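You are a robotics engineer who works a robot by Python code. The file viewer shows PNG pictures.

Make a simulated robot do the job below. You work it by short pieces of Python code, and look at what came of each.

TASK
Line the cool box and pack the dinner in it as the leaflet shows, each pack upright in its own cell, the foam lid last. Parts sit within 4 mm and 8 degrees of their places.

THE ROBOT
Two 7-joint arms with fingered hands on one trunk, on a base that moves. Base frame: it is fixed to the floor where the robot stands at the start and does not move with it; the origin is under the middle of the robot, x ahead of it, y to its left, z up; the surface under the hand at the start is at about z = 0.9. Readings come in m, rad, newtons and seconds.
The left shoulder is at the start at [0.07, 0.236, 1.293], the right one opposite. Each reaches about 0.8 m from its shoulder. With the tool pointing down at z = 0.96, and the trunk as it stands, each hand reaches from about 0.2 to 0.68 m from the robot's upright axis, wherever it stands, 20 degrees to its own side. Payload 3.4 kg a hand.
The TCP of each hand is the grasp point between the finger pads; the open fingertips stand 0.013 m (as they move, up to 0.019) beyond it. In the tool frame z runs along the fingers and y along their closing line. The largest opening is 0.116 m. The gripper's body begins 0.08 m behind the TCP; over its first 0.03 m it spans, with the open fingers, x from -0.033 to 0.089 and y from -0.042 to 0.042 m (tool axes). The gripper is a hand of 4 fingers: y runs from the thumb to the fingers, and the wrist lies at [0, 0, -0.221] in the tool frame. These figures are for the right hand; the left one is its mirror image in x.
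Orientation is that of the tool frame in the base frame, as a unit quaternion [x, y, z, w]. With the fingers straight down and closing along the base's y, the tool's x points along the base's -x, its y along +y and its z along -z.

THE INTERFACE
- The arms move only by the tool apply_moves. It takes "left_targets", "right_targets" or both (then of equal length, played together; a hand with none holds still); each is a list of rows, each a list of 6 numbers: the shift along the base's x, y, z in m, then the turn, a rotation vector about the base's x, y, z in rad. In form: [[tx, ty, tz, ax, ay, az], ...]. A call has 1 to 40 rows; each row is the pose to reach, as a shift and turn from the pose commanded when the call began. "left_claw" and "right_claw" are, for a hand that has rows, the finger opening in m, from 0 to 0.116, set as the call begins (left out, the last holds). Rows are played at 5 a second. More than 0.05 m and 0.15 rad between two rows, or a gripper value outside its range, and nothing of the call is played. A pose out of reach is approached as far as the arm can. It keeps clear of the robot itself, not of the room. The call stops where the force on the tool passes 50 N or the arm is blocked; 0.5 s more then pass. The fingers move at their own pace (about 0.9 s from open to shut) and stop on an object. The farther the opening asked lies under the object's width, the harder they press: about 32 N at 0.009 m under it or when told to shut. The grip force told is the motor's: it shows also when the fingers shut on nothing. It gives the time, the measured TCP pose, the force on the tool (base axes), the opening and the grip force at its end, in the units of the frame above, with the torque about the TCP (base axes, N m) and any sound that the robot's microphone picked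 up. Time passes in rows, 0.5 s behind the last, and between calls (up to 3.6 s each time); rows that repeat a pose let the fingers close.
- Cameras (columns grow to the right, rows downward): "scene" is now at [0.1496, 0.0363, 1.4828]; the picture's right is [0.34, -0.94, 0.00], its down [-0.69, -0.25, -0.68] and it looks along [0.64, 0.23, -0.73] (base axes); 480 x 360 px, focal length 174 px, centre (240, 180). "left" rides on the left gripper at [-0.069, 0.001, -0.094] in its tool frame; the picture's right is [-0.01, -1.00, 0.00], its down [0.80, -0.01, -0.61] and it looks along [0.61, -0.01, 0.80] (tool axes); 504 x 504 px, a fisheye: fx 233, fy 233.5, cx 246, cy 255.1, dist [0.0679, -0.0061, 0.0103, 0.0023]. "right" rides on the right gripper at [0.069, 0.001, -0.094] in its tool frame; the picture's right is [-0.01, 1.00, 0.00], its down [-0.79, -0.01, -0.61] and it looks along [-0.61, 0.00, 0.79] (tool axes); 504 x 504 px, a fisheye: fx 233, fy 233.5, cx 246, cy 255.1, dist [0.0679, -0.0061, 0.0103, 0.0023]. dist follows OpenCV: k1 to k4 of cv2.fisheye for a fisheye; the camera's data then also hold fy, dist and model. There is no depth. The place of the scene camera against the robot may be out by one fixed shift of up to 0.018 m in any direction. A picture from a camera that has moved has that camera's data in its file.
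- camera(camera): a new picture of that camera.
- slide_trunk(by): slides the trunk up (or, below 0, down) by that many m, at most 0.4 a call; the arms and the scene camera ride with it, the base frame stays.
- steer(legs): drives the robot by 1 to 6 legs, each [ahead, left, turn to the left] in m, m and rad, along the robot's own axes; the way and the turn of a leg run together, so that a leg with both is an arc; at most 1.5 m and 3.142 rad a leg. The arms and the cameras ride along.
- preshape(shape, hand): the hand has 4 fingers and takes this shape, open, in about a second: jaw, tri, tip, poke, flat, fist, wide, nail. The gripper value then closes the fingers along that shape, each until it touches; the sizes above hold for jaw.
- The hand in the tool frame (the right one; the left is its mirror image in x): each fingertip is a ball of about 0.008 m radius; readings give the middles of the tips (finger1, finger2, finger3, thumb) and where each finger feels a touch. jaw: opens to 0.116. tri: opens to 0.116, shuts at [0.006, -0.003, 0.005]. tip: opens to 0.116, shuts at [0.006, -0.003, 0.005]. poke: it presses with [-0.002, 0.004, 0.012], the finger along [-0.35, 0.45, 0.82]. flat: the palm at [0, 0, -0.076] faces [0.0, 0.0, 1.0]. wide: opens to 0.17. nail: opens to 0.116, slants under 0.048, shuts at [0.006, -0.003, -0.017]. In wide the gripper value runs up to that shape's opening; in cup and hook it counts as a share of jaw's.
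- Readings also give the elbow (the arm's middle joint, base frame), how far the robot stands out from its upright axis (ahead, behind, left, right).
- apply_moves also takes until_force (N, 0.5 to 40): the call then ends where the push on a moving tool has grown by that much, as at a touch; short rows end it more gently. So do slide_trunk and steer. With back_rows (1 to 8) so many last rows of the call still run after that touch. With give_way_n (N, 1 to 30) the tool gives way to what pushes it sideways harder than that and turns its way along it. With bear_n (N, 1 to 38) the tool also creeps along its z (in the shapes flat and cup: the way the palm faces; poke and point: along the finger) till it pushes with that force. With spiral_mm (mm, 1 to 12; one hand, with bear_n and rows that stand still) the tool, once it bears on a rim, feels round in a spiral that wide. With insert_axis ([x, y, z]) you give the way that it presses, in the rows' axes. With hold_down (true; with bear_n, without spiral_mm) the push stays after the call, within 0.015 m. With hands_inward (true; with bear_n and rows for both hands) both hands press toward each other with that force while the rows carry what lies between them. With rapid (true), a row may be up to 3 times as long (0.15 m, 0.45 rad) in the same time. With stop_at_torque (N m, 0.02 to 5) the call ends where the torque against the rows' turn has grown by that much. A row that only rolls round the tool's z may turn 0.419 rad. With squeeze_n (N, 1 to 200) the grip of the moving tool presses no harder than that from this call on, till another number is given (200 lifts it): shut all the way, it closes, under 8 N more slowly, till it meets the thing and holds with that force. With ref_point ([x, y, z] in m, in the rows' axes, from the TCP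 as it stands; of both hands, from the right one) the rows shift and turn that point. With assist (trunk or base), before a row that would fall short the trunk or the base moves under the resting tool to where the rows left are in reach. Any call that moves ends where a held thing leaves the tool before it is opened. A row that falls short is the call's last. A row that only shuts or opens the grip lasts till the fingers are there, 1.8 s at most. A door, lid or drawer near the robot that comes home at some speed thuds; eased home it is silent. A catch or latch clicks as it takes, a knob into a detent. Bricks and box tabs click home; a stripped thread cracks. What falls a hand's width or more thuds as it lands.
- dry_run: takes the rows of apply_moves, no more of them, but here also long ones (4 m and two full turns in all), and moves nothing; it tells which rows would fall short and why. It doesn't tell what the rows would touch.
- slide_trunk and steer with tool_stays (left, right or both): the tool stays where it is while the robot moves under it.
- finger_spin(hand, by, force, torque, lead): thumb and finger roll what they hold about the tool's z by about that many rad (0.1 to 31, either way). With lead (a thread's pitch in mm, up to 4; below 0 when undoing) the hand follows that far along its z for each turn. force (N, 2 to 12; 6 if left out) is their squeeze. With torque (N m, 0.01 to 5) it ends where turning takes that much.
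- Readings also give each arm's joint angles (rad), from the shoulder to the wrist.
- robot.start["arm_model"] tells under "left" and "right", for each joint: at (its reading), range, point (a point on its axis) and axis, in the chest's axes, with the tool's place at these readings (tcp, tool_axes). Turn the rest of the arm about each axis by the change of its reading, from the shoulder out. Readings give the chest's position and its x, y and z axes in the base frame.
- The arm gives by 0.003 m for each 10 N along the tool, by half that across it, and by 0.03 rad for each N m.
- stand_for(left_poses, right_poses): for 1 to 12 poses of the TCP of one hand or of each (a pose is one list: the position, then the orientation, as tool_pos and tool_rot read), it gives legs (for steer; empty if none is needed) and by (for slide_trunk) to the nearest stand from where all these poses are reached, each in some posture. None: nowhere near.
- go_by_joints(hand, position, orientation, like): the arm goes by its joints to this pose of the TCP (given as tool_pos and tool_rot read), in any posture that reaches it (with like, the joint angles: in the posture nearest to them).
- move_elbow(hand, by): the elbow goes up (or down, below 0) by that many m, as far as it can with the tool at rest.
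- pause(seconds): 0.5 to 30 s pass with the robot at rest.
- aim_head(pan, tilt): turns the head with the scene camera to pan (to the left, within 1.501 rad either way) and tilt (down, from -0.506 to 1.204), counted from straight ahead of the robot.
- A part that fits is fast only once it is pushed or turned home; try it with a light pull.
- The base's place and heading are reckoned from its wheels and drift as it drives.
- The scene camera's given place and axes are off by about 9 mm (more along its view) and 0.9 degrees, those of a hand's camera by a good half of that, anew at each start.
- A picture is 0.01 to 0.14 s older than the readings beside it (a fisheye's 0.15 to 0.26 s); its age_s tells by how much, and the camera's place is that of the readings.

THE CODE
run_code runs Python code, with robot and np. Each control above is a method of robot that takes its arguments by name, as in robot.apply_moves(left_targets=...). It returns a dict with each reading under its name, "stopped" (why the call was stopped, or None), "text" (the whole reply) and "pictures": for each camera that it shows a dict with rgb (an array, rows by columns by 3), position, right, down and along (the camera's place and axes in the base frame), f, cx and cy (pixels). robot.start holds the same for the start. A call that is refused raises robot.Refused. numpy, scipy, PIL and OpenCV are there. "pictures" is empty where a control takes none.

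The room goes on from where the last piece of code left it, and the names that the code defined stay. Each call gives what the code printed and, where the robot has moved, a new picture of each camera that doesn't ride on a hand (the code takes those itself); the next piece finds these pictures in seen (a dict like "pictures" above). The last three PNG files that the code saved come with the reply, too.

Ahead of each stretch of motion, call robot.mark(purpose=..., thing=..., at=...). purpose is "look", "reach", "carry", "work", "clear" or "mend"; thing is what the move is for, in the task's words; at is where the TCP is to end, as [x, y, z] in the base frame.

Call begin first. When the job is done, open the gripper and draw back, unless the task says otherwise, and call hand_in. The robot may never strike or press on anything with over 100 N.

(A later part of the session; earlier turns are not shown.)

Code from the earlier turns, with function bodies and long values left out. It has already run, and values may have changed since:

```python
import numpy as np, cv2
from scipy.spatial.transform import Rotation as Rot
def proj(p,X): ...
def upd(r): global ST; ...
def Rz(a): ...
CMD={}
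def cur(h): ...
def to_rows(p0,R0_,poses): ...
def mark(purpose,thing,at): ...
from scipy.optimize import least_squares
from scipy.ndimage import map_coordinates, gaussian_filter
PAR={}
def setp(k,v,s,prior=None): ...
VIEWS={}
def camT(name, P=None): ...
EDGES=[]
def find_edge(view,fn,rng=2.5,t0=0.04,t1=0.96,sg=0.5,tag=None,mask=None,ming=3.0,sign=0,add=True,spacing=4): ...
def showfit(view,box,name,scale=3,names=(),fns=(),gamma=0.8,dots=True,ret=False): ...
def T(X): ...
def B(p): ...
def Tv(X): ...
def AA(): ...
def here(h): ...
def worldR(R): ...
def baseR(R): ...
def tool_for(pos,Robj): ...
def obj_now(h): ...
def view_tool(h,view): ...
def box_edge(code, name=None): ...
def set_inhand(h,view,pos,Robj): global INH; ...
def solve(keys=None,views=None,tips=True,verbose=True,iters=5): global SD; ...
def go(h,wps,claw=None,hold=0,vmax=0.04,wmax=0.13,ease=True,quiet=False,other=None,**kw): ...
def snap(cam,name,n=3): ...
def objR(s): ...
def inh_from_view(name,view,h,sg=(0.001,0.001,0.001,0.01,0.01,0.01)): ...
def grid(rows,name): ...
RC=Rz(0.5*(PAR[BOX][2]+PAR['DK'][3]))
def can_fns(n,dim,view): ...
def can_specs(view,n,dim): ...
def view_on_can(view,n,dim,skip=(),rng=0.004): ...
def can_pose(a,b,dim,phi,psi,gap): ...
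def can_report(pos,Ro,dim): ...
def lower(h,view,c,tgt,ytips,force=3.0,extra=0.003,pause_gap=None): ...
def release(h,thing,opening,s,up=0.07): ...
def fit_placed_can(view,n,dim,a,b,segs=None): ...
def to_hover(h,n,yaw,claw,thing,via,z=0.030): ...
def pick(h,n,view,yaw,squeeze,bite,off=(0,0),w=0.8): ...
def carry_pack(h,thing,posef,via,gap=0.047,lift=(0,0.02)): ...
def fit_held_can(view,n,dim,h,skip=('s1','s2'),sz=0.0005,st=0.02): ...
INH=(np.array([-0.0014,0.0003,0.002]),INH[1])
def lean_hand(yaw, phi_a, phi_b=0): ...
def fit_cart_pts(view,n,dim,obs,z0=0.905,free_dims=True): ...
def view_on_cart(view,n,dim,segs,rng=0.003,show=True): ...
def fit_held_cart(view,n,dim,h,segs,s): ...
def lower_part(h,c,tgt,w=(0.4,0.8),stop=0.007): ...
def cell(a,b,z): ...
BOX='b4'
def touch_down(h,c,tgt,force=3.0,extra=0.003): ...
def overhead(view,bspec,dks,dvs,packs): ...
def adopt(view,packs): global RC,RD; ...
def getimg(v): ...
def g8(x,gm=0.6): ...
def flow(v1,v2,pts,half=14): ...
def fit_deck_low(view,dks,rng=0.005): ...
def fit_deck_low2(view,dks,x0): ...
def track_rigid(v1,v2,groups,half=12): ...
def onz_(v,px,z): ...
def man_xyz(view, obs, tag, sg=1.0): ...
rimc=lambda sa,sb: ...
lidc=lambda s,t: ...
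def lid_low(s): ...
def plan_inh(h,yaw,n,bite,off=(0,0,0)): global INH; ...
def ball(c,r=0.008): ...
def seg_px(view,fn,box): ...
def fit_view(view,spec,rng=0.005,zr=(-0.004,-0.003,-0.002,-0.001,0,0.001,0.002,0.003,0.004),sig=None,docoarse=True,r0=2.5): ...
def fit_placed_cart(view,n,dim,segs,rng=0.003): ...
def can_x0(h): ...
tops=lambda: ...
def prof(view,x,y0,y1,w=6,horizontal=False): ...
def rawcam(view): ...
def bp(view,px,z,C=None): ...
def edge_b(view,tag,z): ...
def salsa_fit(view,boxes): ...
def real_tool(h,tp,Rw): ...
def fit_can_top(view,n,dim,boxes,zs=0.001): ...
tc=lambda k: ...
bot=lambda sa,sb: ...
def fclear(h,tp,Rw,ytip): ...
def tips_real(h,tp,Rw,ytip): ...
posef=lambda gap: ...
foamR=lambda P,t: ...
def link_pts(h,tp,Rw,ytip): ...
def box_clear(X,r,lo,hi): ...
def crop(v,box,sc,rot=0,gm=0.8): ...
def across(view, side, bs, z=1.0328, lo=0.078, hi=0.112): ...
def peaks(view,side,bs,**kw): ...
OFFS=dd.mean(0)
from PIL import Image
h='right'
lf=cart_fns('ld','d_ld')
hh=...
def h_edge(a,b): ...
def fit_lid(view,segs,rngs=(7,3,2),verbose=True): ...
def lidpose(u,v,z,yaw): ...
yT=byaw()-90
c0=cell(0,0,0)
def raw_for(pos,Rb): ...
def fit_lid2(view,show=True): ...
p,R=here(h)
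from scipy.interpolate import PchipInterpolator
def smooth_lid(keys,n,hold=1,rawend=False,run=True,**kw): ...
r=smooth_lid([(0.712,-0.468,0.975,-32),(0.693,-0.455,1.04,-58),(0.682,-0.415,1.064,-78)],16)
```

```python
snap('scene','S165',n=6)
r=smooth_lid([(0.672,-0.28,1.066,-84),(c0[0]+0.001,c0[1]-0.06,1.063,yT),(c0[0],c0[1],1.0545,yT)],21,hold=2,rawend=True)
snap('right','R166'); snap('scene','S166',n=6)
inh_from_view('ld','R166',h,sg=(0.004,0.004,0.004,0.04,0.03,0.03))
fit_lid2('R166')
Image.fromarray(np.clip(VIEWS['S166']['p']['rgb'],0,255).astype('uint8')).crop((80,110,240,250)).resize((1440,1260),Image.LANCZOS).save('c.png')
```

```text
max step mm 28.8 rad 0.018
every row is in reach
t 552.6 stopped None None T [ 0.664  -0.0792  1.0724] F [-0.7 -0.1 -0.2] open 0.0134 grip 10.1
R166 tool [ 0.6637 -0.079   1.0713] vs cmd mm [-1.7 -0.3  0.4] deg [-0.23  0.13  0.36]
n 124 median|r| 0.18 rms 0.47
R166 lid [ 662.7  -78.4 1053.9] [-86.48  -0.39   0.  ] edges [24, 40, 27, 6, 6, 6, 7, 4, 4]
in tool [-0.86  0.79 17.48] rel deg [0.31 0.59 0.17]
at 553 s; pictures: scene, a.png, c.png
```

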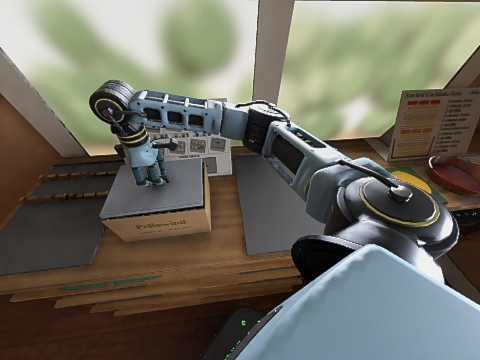

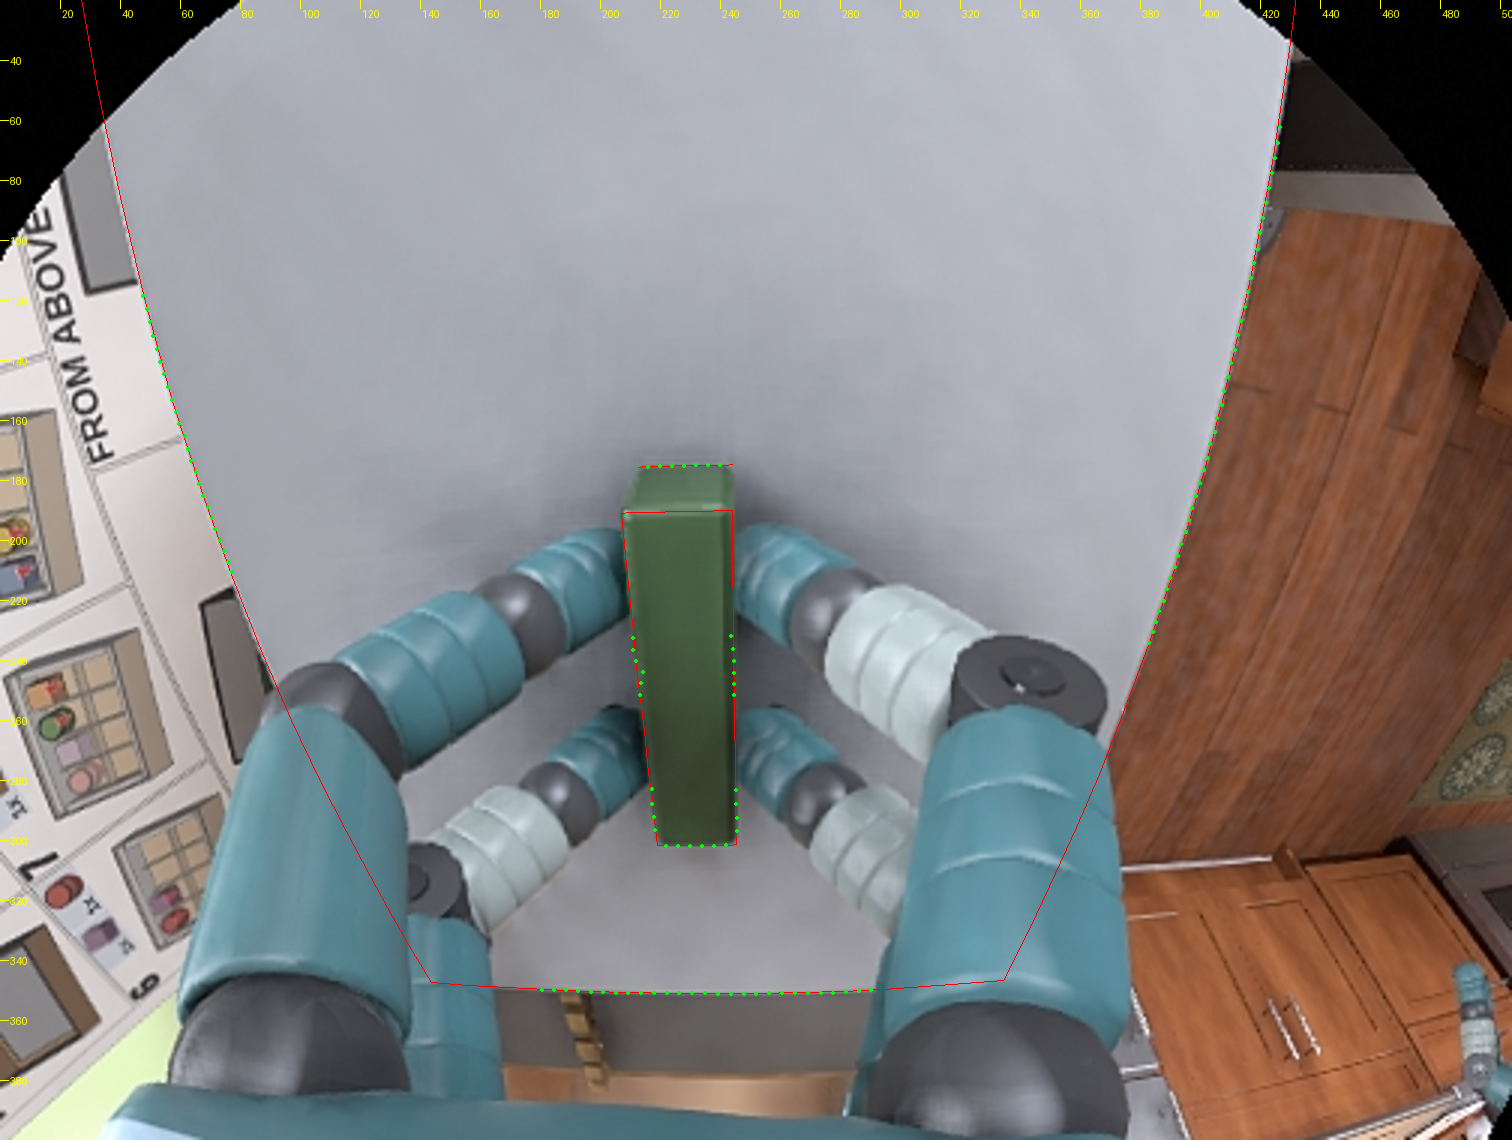

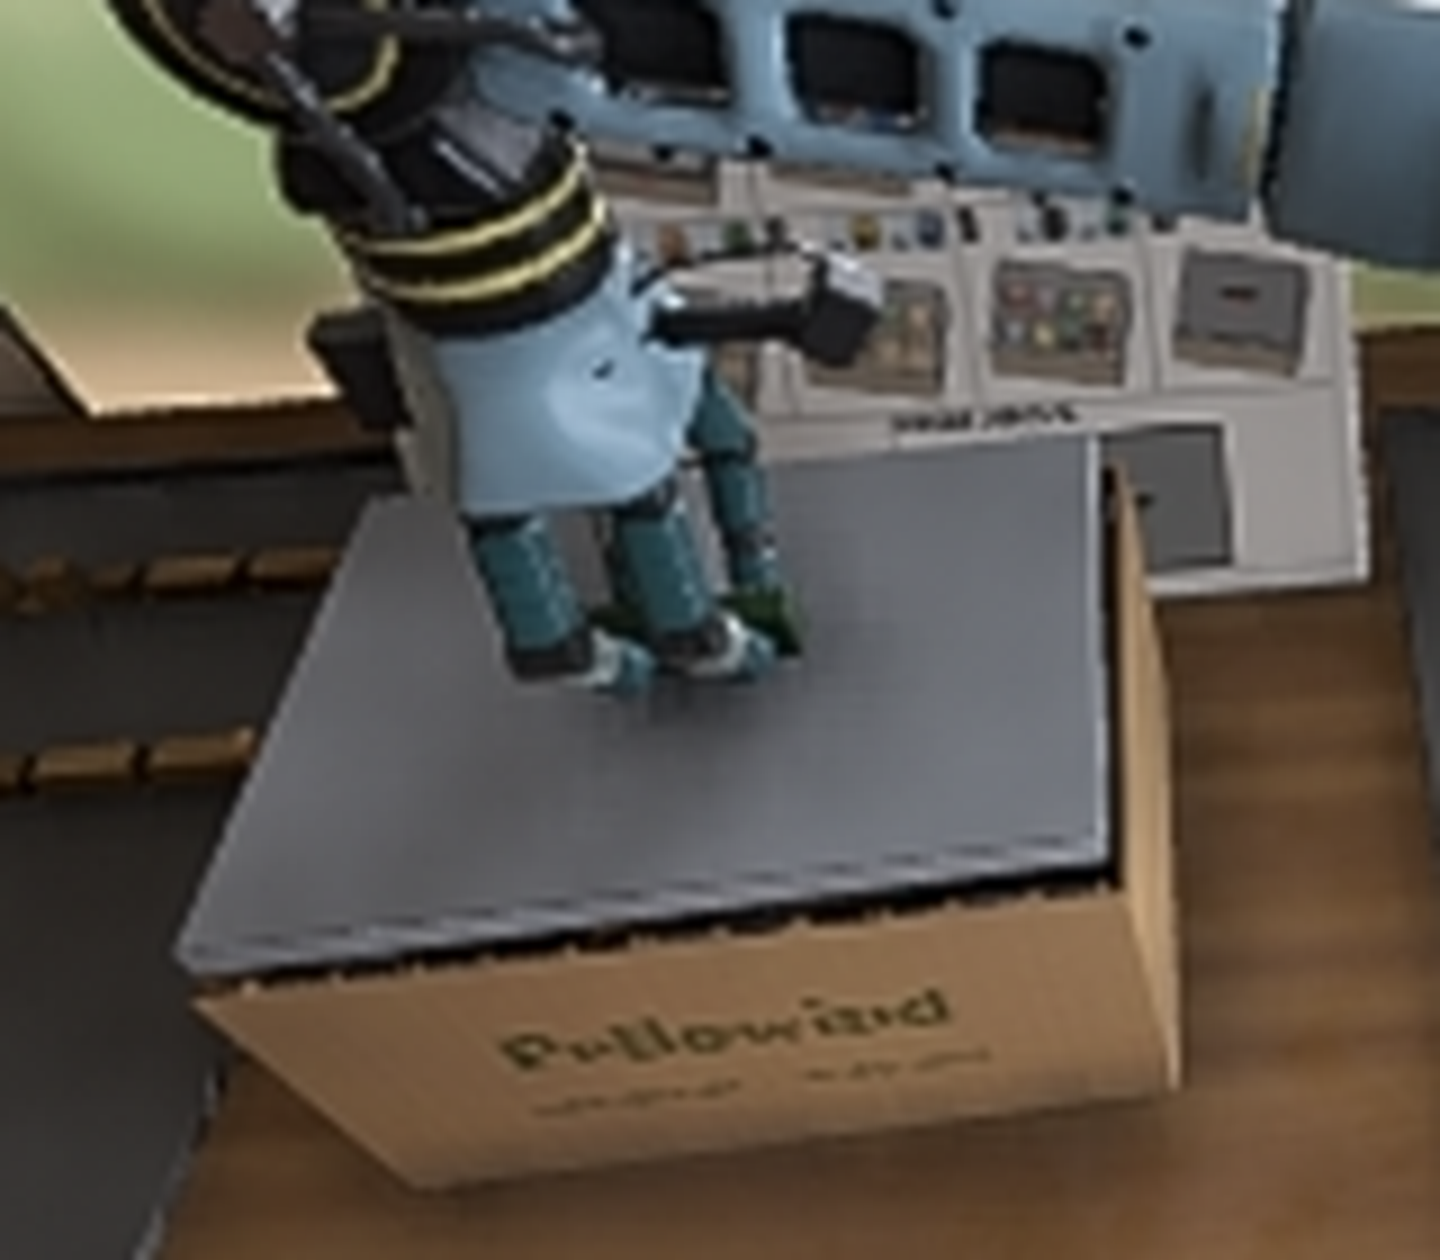

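```python
snap('left','L166',n=4)
lidf=[lf[k] for k in ('tN','tF','tL','tR','bR','bN')]
a1=showfit('L166',(0,0,504,504),'a.png',scale=2,fns=[box_edge(s) for s in ('No','Fo','Lo','Ro')],dots=False,ret=True); a1.save('a.png')
showfit('S166',(90,145,225,250),'b.png',scale=11,fns=lidf+[box_edge(s) for s in ('No','Ro')],dots=False)
showfit('S165',(90,145,225,250),'c.png',scale=11,fns=[box_edge(s) for s in ('No','Ro','Lo','Fo')],dots=False)
print(PAR['rim'],PAR['wt'],BOX,PAR[BOX])
print([v for v in VIEWS if v[0]=='R' and int(''.join(c for c in v[1:] if c.isdigit()) or 0)>132])
```

```text
L166 tool [0.2315 0.079  1.0692]
[ 0.6621372  -0.07694305  0.07563314  0.19906969  0.26725231  1.03275357] [0.00303592] b4 [ 0.6636443  -0.07769015  0.05929671]
['R133', 'R134', 'R135', 'R136', 'R137', 'R138', 'R139', 'R140', 'R141', 'R142', 'R143', 'R144', 'R145', 'R146', 'R147', 'R148', 'R149', 'R150', 'R151', 'R152', 'R153', 'R154', 'R155', 'R156', 'R157', 'R159', 'R160', 'R161', 'R162', 'R163', 'R164', 'R165', 'R166']
at 553 s; pictures: a.png, b.png, c.png
```

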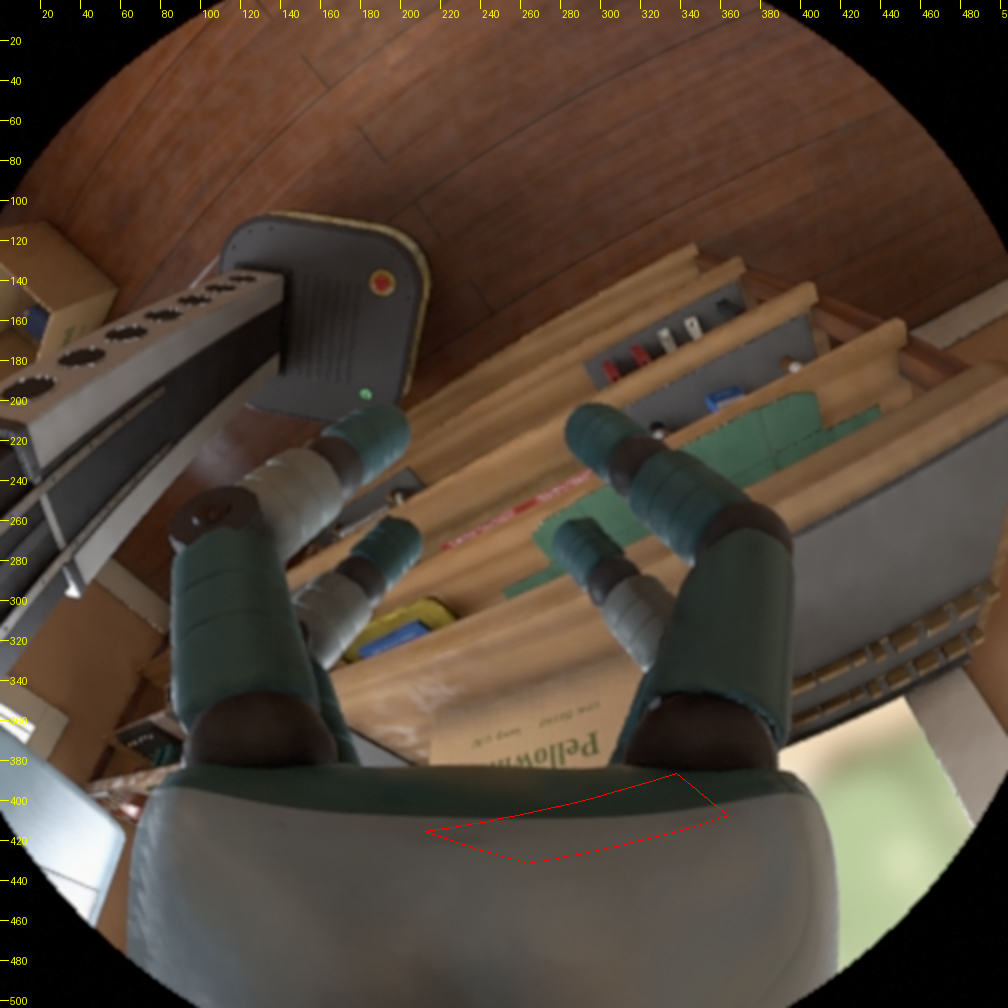

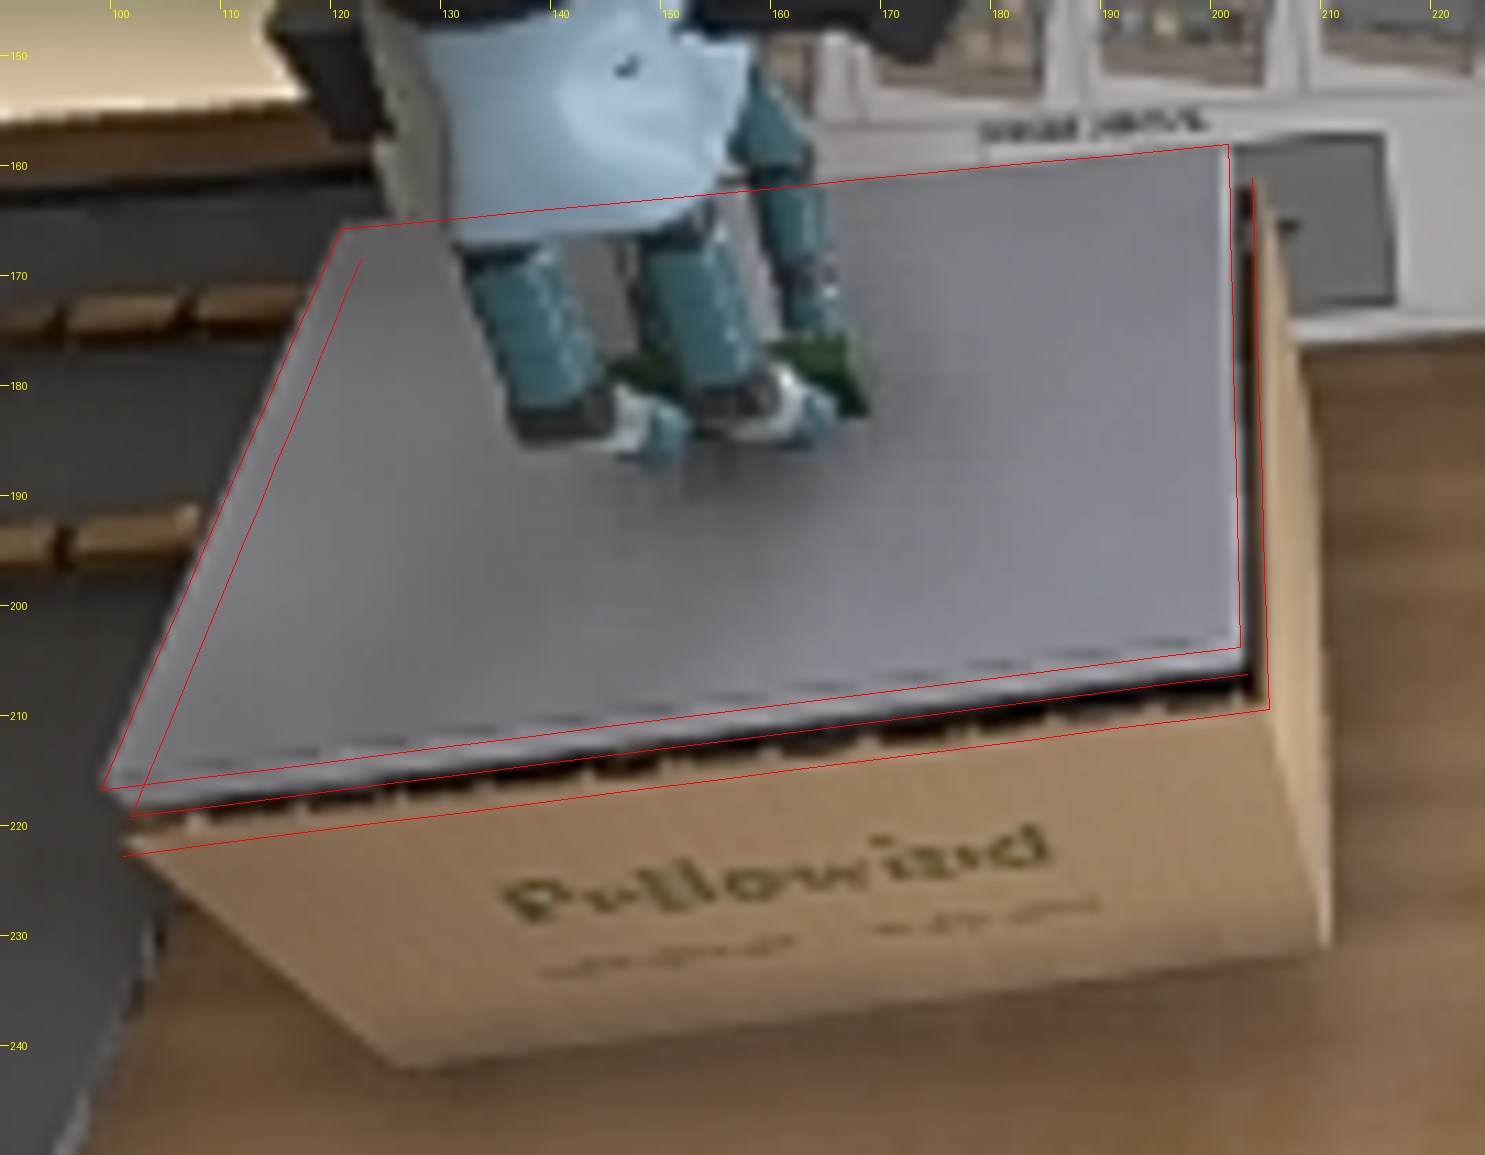

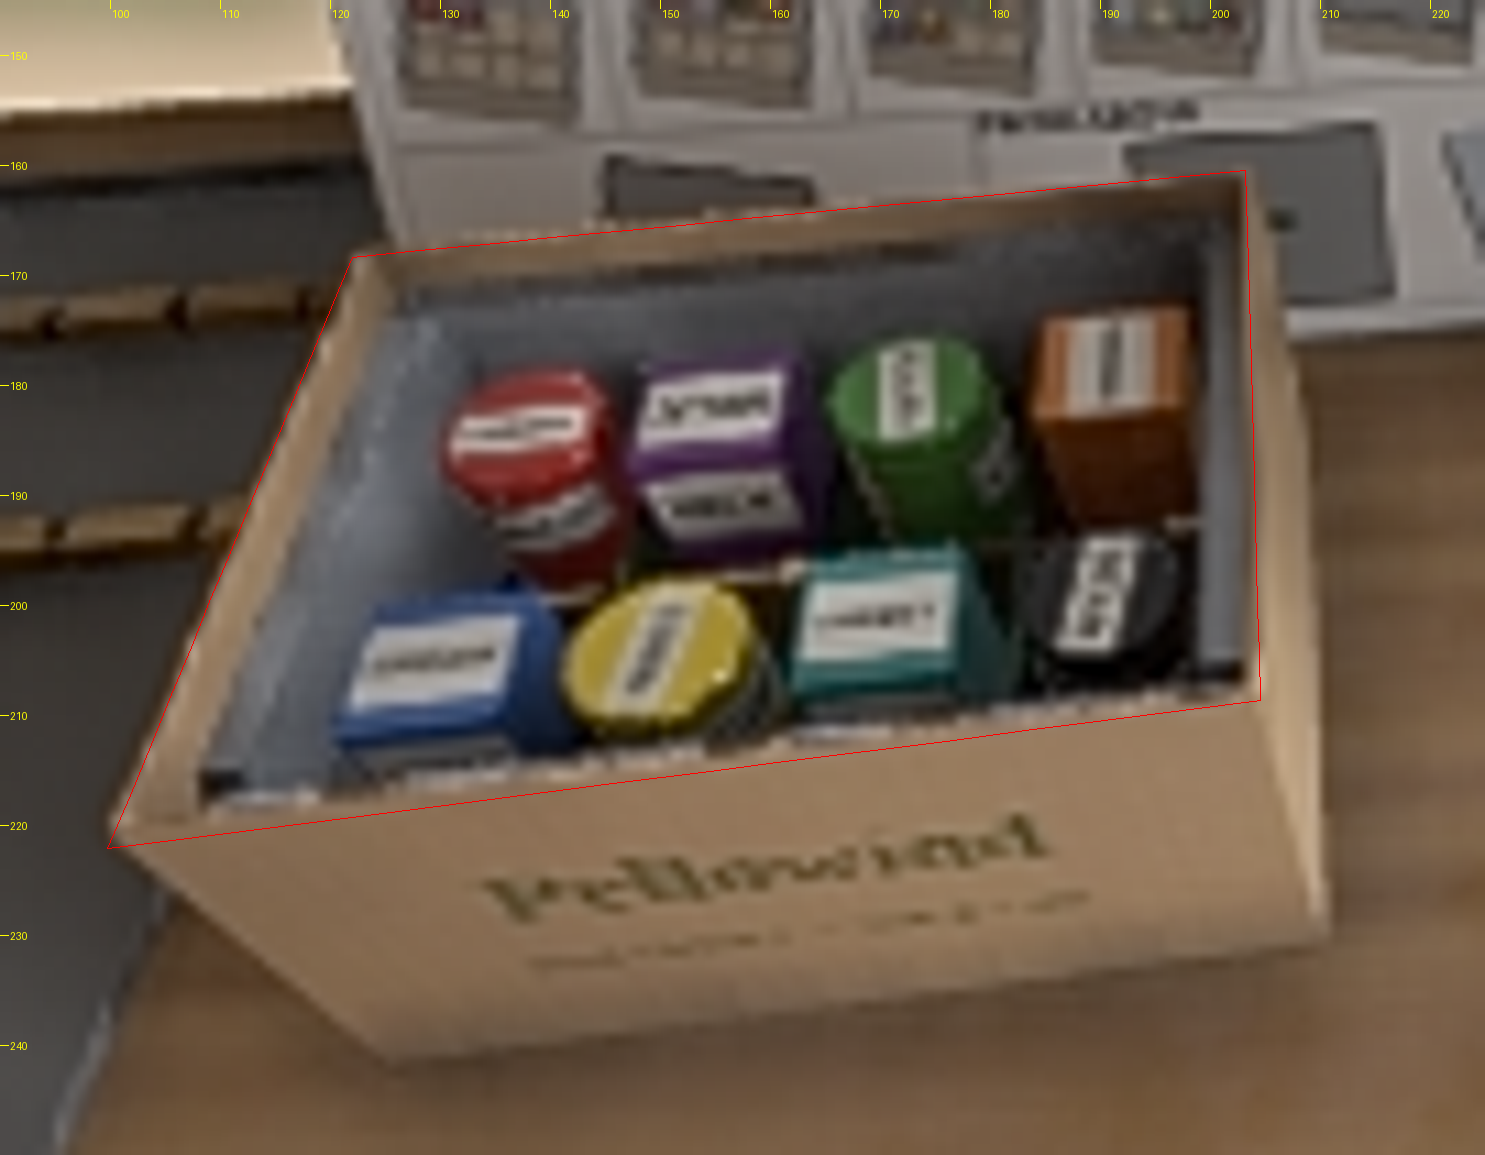

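```python
vs=['R%d'%i for i in range(134,155)]
ims=[]
from PIL import ImageDraw
for v in vs:
    n=sum(len(e['t']) for e in EDGES if e['view']==v)
    im=Image.fromarray(np.clip(VIEWS[v]['p']['rgb'],0,255).astype('uint8')).resize((250,250),Image.LANCZOS); ImageDraw.Draw(im).text((3,3),'%s n=%d'%(v,n),fill=(255,255,0)); ims.append(im)
    tp,Rw=view_tool('right',v); x=Rw.apply([1,0,0]); print(v,n,tp.round(3),np.degrees(np.arctan2(x[1],x[0])).round(0),(1000*PAR['v_'+v]).round(1),sorted(set(str(e['tag'])[:7] for e in EDGES if e['view']==v))[:8])
grid([ims[i:i+7] for i in range(0,21,7)],'a.png')
```

```text
R134 0 [ 0.733 -0.345  1.001] -89.0 [0. 0. 0. 0. 0. 0.] []
R135 59 [ 0.733 -0.346  0.973] -89.0 [ 0.3  1.4 -1.3 -0.5  0.2  0.9] ['teal_FR', 'teal_NR', 'teal_bR', 'teal_tF', 'teal_tL', 'teal_tN']
R136 47 [ 0.732 -0.346  0.971] -89.0 [-0.8  0.3 -0.9 -0.4 -0.8 -1.3] ['teal_FR', 'teal_NR', 'teal_bR', 'teal_tF', 'teal_tL', 'teal_tN']
R137 251 [ 0.632 -0.108  1.057] -87.0 [ 1.7  1.7  0.8  4.3 -3.4 -6.7] ['fv0No', 'fv10N', 'fv11oF', 'fv12bL', 'fv13Lo', 'fv1Fo', 'fv2sF', 'fv3sN']
R138 243 [ 0.633 -0.107  1.019] -86.0 [ 0.6  0.8  0.1 -2.6 -0.1 -8.4] ['fv0No', 'fv10oL', 'fv1sF', 'fv2sN', 'fv3sF', 'fv4sN', 'fv5V3L', 'fv6V3L']
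R139 229 [ 0.632 -0.106  1.01 ] -86.0 [ 1.4 -0.2  0.1 -5.2 -0.7 -8.6] ['fv0No', 'fv10oL', 'fv1sF', 'fv2sN', 'fv3sF', 'fv4sN', 'fv5V3L', 'fv6V3L']
R140 272 [ 0.632 -0.105  1.082] -87.0 [ 0.7  0.8  0.1  2.2 -0.6 -6.4] ['Pcorn_c', 'Pgreen_', 'Pteal_t', 'fv0Fo', 'fv10V3L', 'fv11N', 'fv12oF', 'fv13oR']
R141 60 [ 0.907 -0.558  1.003] -88.0 [0. 0. 0. 0. 0. 0.] ['black_b', 'black_s', 'black_t']
R142 73 [ 0.906 -0.559  0.966] -88.0 [-0.4 -0.1 -0.9 -0.4  0.   0.1] ['black_b', 'black_s', 'black_t']
R143 69 [ 0.906 -0.561  0.965] -88.0 [ 0.6 -0.1  0.3 -0.7  0.2  0. ] ['black_b', 'black_s', 'black_t']
R144 54 [ 0.906 -0.561  0.964] -88.0 [ 0.8 -0.4  1.1 -0.5  0.2 -0. ] ['black_b', 'black_t']
R145 188 [ 0.634 -0.161  1.056] -84.0 [ 1.3  3.1  0.4  5.6 -1.4 -5.8] ['black_b', 'black_t', 'fv0Fo', 'fv10tL', 'fv11tL', 'fv12V1L', 'fv1foam', 'fv2foam']
R146 147 [ 0.635 -0.165  1.011] -84.0 [-0.2  2.   0.1  4.8 -0.4 -9.4] ['fv0Fo', 'fv10V1L', 'fv11V2L', 'fv1foam', 'fv2foam', 'fv3sF', 'fv4sN', 'fv5oF']
R147 152 [ 0.635 -0.163  1.005] -84.0 [ 0.3  2.3  1.8  5.2  0.2 -8.5] ['fv0Fo', 'fv10V1L', 'fv11V2L', 'fv1foam', 'fv2foam', 'fv3sF', 'fv4sN', 'fv5oF']
R148 0 [ 0.636 -0.163  1.085] -84.0 [ 0.9  2.2  0.3  3.9 -1.  -4. ] []
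R149 156 [ 0.635 -0.164  1.084] -84.0 [ 1.7  2.   0.5  5.1 -2.7 -5.9] ['Pblack_', 'fv0Fo', 'fv10tL', 'fv11tL', 'fv12tF', 'fv13tN', 'fv14V3L', 'fv1foam']
R150 133 [ 0.633 -0.165  1.035] -87.0 [ 1.   3.7 -0.7  5.2 -3.8 -5.3] ['Pblack_', 'fv0Fo', 'fv10V2L', 'fv11bL', 'fv1foam', 'fv2sF', 'fv3sN', 'fv4oF']
R151 133 [ 0.633 -0.163  1.003] -87.0 [-0.1  2.5  0.7  4.5 -2.3 -6.9] ['fv0Fo', 'fv10V2L', 'fv11V1L', 'fv1foam', 'fv2foam', 'fv3sF', 'fv4sN', 'fv5oF']
R152 130 [ 0.633 -0.163  1.002] -86.0 [-0.2  2.2  1.2  3.8 -1.9 -7.6] ['fv0Fo', 'fv10V2L', 'fv11V1L', 'fv1foam', 'fv2foam', 'fv3sF', 'fv4sN', 'fv5oF']
R153 126 [ 0.63  -0.165  1.003] -87.0 [-0.8  2.2  1.2  3.4  0.1 -7.5] ['fv0Fo', 'fv10V2L', 'fv11V1L', 'fv1foam', 'fv2foam', 'fv3sF', 'fv4sN', 'fv5oF']
R154 0 [ 0.631 -0.166  1.09 ] -87.0 [ 1.7  2.   0.5  5.1 -2.7 -5.9] []
at 553 s; pictures: a.png
```

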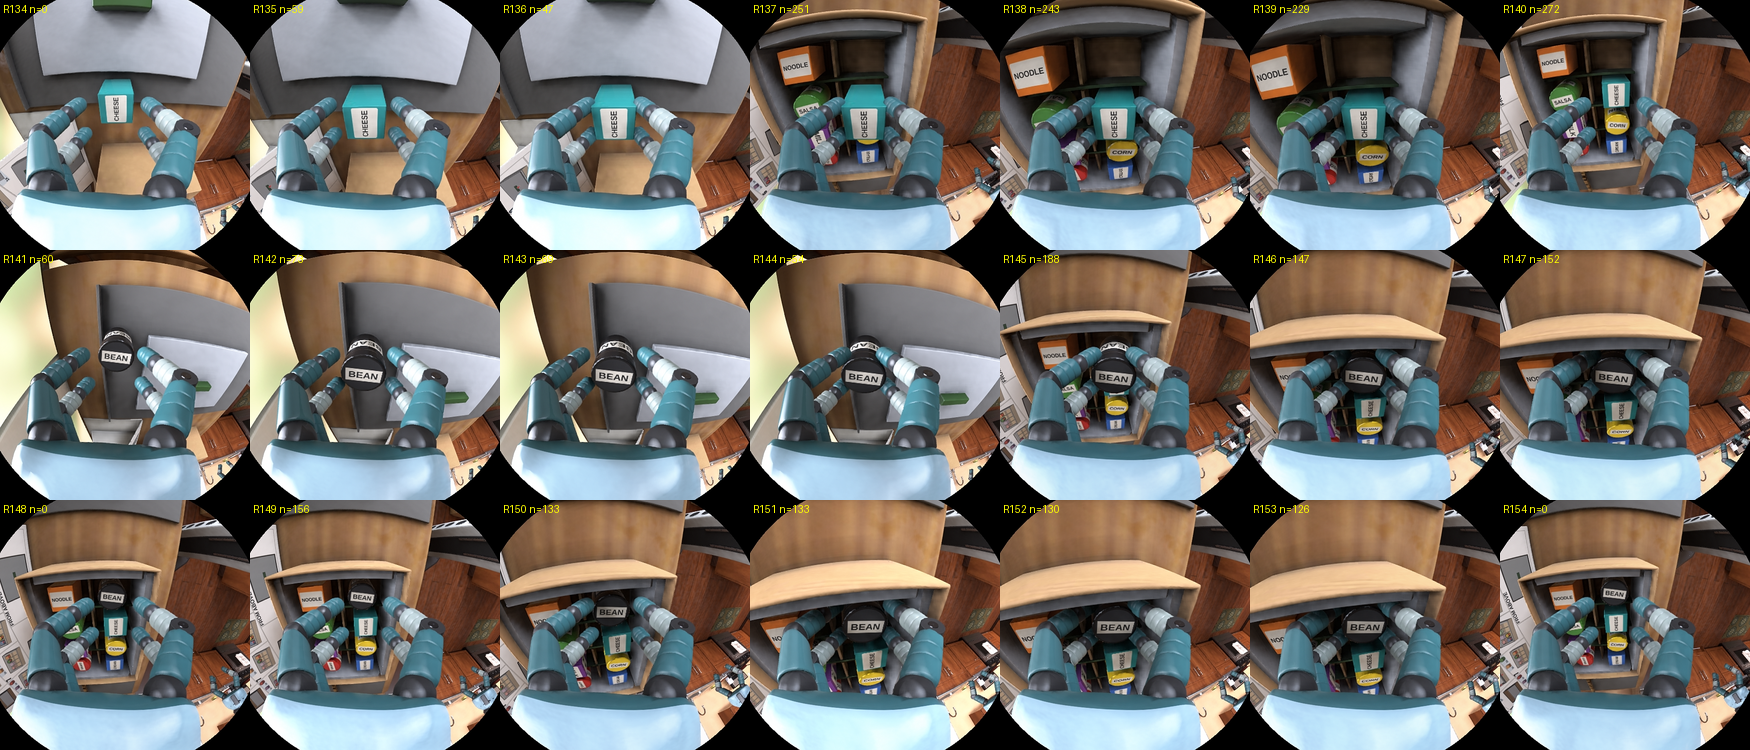

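```python
import cv2
def gray(v): return np.asarray(VIEWS[v]['p']['rgb'],float).mean(2)
def leaf_pts(pl,V_,Z_): return np.stack([pl[0]+pl[1]*(V_+0.12)+pl[2]*(Z_-1.0),V_,Z_],-1)
def samp(v,X,C=None):
    px=proj(C or camT(v),X); return map_coordinates(gray(v),[px[...,1]-0.5,px[...,0]-0.5],order=1,mode='constant'),px
def leafmask(v,px):
    x,y=px[...,0],px[...,1]
    ok=(x>3)&(y>3)&(y<400)&(np.hypot(x-246,y-255)<283)
    ok&=x<np.interp(y,[0,230,245,300,350,385,400],[200,95,80,64,54,48,30])
    return ok
res=0.0005; vv=np.arange(0.06,-0.26,-res); zz=np.arange(1.14,0.93,-res); V_,Z_=np.meshgrid(vv,zz)
def hp(a): return gaussian_filter(a,1.5)-gaussian_filter(a,8)
best=[]
Vs,Zs=V_[::3,::3],Z_[::3,::3]
for u0 in np.arange(0.82,0.89,0.004):
    for sl in np.arange(0,0.5,0.06):
        X=leaf_pts((u0,0.0,sl),Vs,Zs); a,pa=samp('R140',X); b,pb=samp('R149',X); m=leafmask('',pa)&leafmask('',pb)&(Zs>0.98)
        a=gaussian_filter(a,1)-gaussian_filter(a,5); b=gaussian_filter(b,1)-gaussian_filter(b,5)
        if m.sum()>300: best.append((np.corrcoef(a[m],b[m])[0,1],u0,sl))
best.sort(reverse=True); print(np.round(best[:5],3))
pl=np.array([best[0][1],0,best[0][2]])
X=leaf_pts(pl,V_,Z_); ims=[]
for v in ('R137','R140','R149','R166'):
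    a,px=samp(v,X); ims.append(Image.fromarray(np.clip(a*leafmask(v,px),0,255).astype('uint8')).convert('RGB'))
grid([ims[:2],ims[2:]],'a.png')
```

```text
[[0.84  0.88  0.36 ]
 [0.838 0.88  0.3  ]
 [0.835 0.88  0.24 ]
 [0.833 0.876 0.42 ]
 [0.832 0.88  0.42 ]]
at 553 s; pictures: a.png
```

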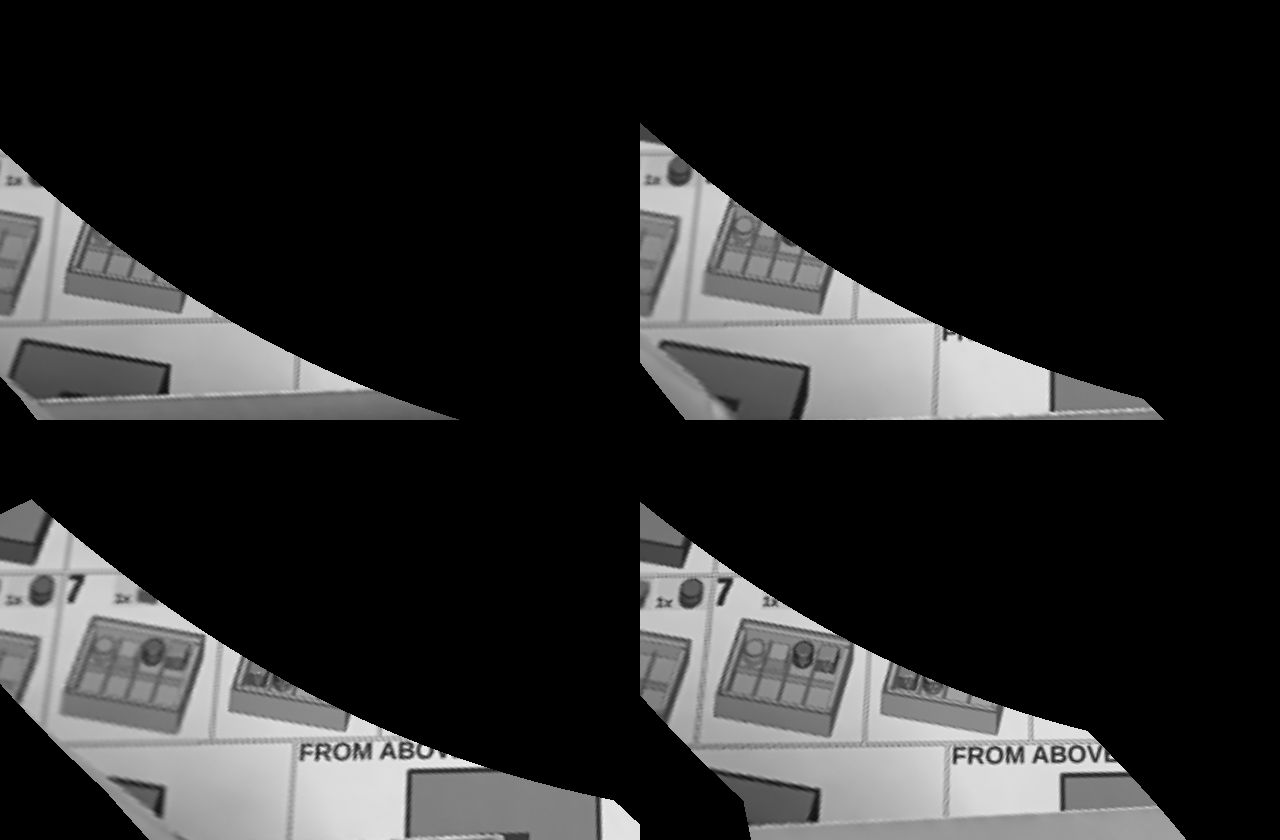

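```python
def num(v): return int(''.join(c for c in v[1:] if c.isdigit()) or 0)
cand=[v for v in VIEWS if v[0] in 'RL' and num(v)>=92 and sum(len(e['t']) for e in EDGES if e['view']==v and str(e['tag']).startswith('fv'))>100 and num(v)<155]
print(cand)
def vmask(v,px):
    x,y=px[...,0],px[...,1]
    return (x>2)&(y>2)&(x<502)&(y<502)&(np.hypot(x-246,y-255)<285)
PAR['v_R166']=np.mean([PAR['v_R137'],PAR['v_R140']],0)
def match_all(pl,ref,views,srch=16,half=22,thr=0.85):
    X=leaf_pts(pl,V_,Z_); a,px=samp(ref,X); m=leafmask(ref,px)&(Z_>0.962 if ref=='R166' else True)
    A_=hp(a).astype('float32'); me=cv2.erode(m.astype('uint8'),np.ones((2*half+5,2*half+5),'uint8'))
    pts=cv2.goodFeaturesToTrack(cv2.GaussianBlur(a.astype('float32'),(0,0),1.5),80,0.01,14,mask=me,blockSize=15)[:,0].astype(int)
    obs=[(ref,i,px[y,x]) for i,(x,y) in enumerate(pts)]
    for v in views:
        b,pb=samp(v,X); mb=cv2.erode(vmask(v,pb).astype('uint8'),np.ones((2*half+5,2*half+5),'uint8')); B_=hp(b).astype('float32'); C=camT(v)
        for i,(x,y) in enumerate(pts):
            if not mb[y,x] or min(x,y)<half+srch or y+half+srch>=B_.shape[0] or x+half+srch>=B_.shape[1]: continue
            R_=cv2.matchTemplate(B_[y-half-srch:y+half+srch+1,x-half-srch:x+half+srch+1],A_[y-half:y+half+1,x-half:x+half+1],cv2.TM_CCOEFF_NORMED)
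            j,k=np.unravel_index(R_.argmax(),R_.shape)
            if R_[j,k]<thr or not(0<j<2*srch and 0<k<2*srch): continue
            dx=k-srch+0.5*(R_[j,k-1]-R_[j,k+1])/(R_[j,k-1]-2*R_[j,k]+R_[j,k+1]); dy=j-srch+0.5*(R_[j-1,k]-R_[j+1,k])/(R_[j-1,k]-2*R_[j,k]+R_[j+1,k])
            obs.append((v,i,proj(C,leaf_pts(pl,np.array(vv[0]-(x+dx)*res),np.array(zz[0]-(y+dy)*res)))))
    return np.array([[vv[x],zz[y]] for x,y in pts]),obs
P2,obs=match_all(pl,'R166',cand,srch=24,thr=0.8)
from collections import Counter
print(len(P2),Counter(o[0] for o in obs))
```

```text
['R110', 'R111', 'R112', 'R113', 'L120', 'L121', 'L122', 'L123', 'L124', 'L125', 'L126', 'L127', 'L128', 'L130', 'L131', 'L132', 'R133', 'R137', 'R138', 'R139', 'R140', 'R145', 'R146', 'R147', 'R149', 'R150', 'R151', 'R152', 'R153']
36 Counter({'R166': 36, 'R149': 26, 'L128': 17, 'L132': 14, 'R145': 13, 'L130': 9, 'L131': 9, 'L124': 7, 'L125': 7, 'L126': 7, 'L127': 7, 'R140': 7, 'R150': 7, 'L123': 6, 'L120': 4, 'R146': 3, 'R137': 2, 'R147': 1, 'R151': 1, 'R152': 1, 'R153': 1})
at 553 s; pictures: none, as the robot has not moved
```

```python
def leaf_solve(ref,pl,P2,obs,use,v0,sgv=(0.0015,)*3+(0.003,)*3,sgo=(0.0003,)*3+(0.0012,)*3):
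    obs=[o for o in obs if o[0]==ref or o[0] in use]; vs=[ref]+sorted(set(o[0] for o in obs)-{ref}); n=len(P2)
    base={v:PAR['v_'+v].copy() for v in vs}; base[ref]=v0.copy()
    by={v:(np.array([o[1] for o in obs if o[0]==v]),np.array([o[2] for o in obs if o[0]==v])) for v in vs}
    def f(x):
        P=dict(PAR); Q=x[3:3+2*n].reshape(n,2); X=leaf_pts(x[:3],Q[:,0],Q[:,1]); out=[]
        for k,v in enumerate(vs):
            d=x[3+2*n+6*k:9+2*n+6*k]; P['v_'+v]=base[v]+d; i,px=by[v]
            e=((proj(camT(v,P),X[i])-px)/0.3).ravel(); out+=[e/np.sqrt(1+np.abs(e)/2),d/np.array(sgv if v==ref else sgo)]
        return np.concatenate(out)
    x0=np.r_[pl,P2.ravel(),np.zeros(6*len(vs))]; s=least_squares(f,x0,x_scale=0.001)
    cov=np.linalg.inv(s.jac.T@s.jac); i0=3+2*n
    PAR['v_'+ref]=base[ref]+s.x[i0:i0+6]; tp,Rw=view_tool('right',ref); po=tp+Rw.apply(INH[0]); Ro=Rw*INH[1]; xx=Ro.apply([1,0,0]); zz_=RC.inv().apply(Ro.apply([0,0,1]))
    print('plane',s.x[:3].round(4),'rms',s.fun.std().round(2),'v',(1000*PAR['v_'+ref]).round(1),'sd',(1000*np.sqrt(np.diag(cov))[i0:i0+6]).round(1))
    print('  lid in cell mm',(1000*RC.inv().apply(po-cell(0,0,0))).round(2),'dyaw',(np.degrees(np.arctan2(xx[1],xx[0]))-yT).round(2),'normal',zz_[:2].round(4))
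    return s.x[:3]
v0=np.mean([PAR['v_R137'],PAR['v_R140']],0)
PAR['v_R166']=v0.copy(); tp,Rw=view_tool('right','R166'); print('prior',(1000*RC.inv().apply(tp+Rw.apply(INH[0])-cell(0,0,0))).round(2))
pl2=leaf_solve('R166',pl,P2,obs,cand,v0)
P2,obs=match_all(pl2,'R166',cand,srch=10,thr=0.85); print(Counter(o[0] for o in obs))
pl2=leaf_solve('R166',pl2,P2,obs,[v for v in cand if v[0]=='L'],v0)
pl3=leaf_solve('R166',pl2,P2,obs,[v for v in cand if v[0]=='R'],v0)
pl2=leaf_solve('R166',pl2,P2,obs,cand,v0)
```

```text
prior [  -2.1    -0.79 1054.41]
plane [ 0.8751 -0.0244  0.5403] rms 0.42 v [ 1.4  2.8  1.5  1.3 -1.1 -7.1] sd [0.6 0.8 0.7 2.  2.5 2.2]
  lid in cell mm [  -2.41    1.32 1054.62] dyaw 0.34 normal [0.003  0.0029]
Counter({'R166': 34, 'R149': 29, 'L128': 17, 'R145': 17, 'L132': 15, 'L131': 11, 'L130': 10, 'L124': 9, 'L127': 9, 'R150': 9, 'L125': 8, 'L126': 8, 'R140': 8, 'L123': 7, 'L120': 6, 'R133': 6, 'R137': 2, 'R146': 2, 'R147': 1})
plane [ 0.877  -0.0392  0.5564] rms 0.39 v [ 1.8  2.4  1.2  2.2 -0.8 -7.5] sd [0.9 0.8 0.9 2.2 2.5 2.4]
  lid in cell mm [  -2.87    0.74 1054.61] dyaw 0.37 normal [0.0029 0.0039]
plane [ 0.8755 -0.0243  0.5596] rms 0.22 v [ 0.9  3.   1.2  1.9 -1.5 -8. ] sd [0.8 0.8 0.8 2.2 2.5 2.3]
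  lid in cell mm [  -1.88    1.22 1054.9 ] dyaw 0.37 normal [0.0021 0.0036]
plane [ 0.8757 -0.0313  0.5555] rms 0.38 v [ 1.   2.7  1.8  1.3 -1.2 -7.1] sd [0.6 0.8 0.6 1.9 2.5 2.2]
  lid in cell mm [  -2.04    1.39 1054.29] dyaw 0.34 normal [0.0029 0.003 ]
at 553 s; pictures: none, as the robot has not moved
```

```python
pl=pl2
PAR['v_R166']=0.65*PAR['v_R166']+0.35*v0
def aim_lid(view,z,w=1.0,da=(0,0)):
    # shift the commanded pose by the measured error of the lid
    tp,Rw=view_tool(h,view); pos,Rb=tool_for(cell(da[0],da[1],z),Rz(np.radians(yT))); p,R=here(h)
    d=pos-tp; d[:2]*=w; dr=(Rb*baseR(Rw).inv()).as_rotvec()*w
    print('shift mm',(1000*d).round(2),'turn deg',np.degrees(Tv(dr)).round(2))
    return p+d,Rot.from_rotvec(dr)*R
pt,Rt=aim_lid('R166',1.0497,w=0.9)
r=go(h,[(pt,Rt,0.003)],hold=2,until_force=3)
snap('right','R167'); snap('scene','S167',n=6)
PAR['v_R167']=PAR['v_R166'].copy(); v1=PAR['v_R167'].copy()
def lid_off(view):
    tp,Rw=view_tool('right',view); po=tp+Rw.apply(INH[0]); Ro=Rw*INH[1]; xx=Ro.apply([1,0,0])
    print(view,'lid in cell mm',(1000*RC.inv().apply(po-cell(0,0,0))).round(2),'dyaw',(np.degrees(np.arctan2(xx[1],xx[0]))-yT).round(2),'normal',RC.inv().apply(Ro.apply([0,0,1]))[:2].round(4))
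lid_off('R166'); lid_off('R167')
P2,obs=match_all(pl,'R167',cand+['R166'],srch=10,thr=0.85)
_=leaf_solve('R167',pl,P2,obs,['R166'],v1,sgo=(1e-5,)*6)
_=leaf_solve('R167',pl,P2,obs,cand,v1)
```

```text
shift mm [ 1.85 -0.52 -4.63] turn deg [ 0.2  -0.13 -0.29]
right err mm [-1.5 -1.2  0.5] deg [0.15 0.26 0.24]
t 553.6 stopped: no
right T [ 0.6658 -0.0804  1.0668] F [-0.1  0.7 -0.9] M [ 0.02 -0.01 -0.01] open 0.0134 grip 9.9 q [ 1.38  0.6  -1.24  1.47 -1.74  1.78  1.53]
R167 tool [ 0.667  -0.0799  1.0657] vs cmd mm [-0.2 -0.7 -0.6] deg [0.11 0.12 0.19]
R166 lid in cell mm [  -2.06    0.63 1054.33] dyaw 0.32 normal [0.0028 0.0037]
R167 lid in cell mm [   1.24   -0.33 1048.72] dyaw -0.14 normal [-0.0004 -0.0055]
plane [0.8078 0.2521 0.3241] rms 0.41 v [ 1.3  1.8  0.9  3.5 -0.7 -8.7] sd [0.9 1.3 0.9 2.3 2.5 2.4]
  lid in cell mm [   0.92   -1.03 1048.75] dyaw -0.03 normal [-0.0009 -0.0039]
plane [ 0.8756 -0.0285  0.561 ] rms 0.45 v [ 1.7  1.3  1.6  2.3 -1.1 -7.2] sd [0.6 0.7 0.6 1.9 2.5 2.1]
  lid in cell mm [   0.55   -0.85 1047.99] dyaw -0.11 normal [-0.0002 -0.0052]
at 554 s; pictures: scene
```

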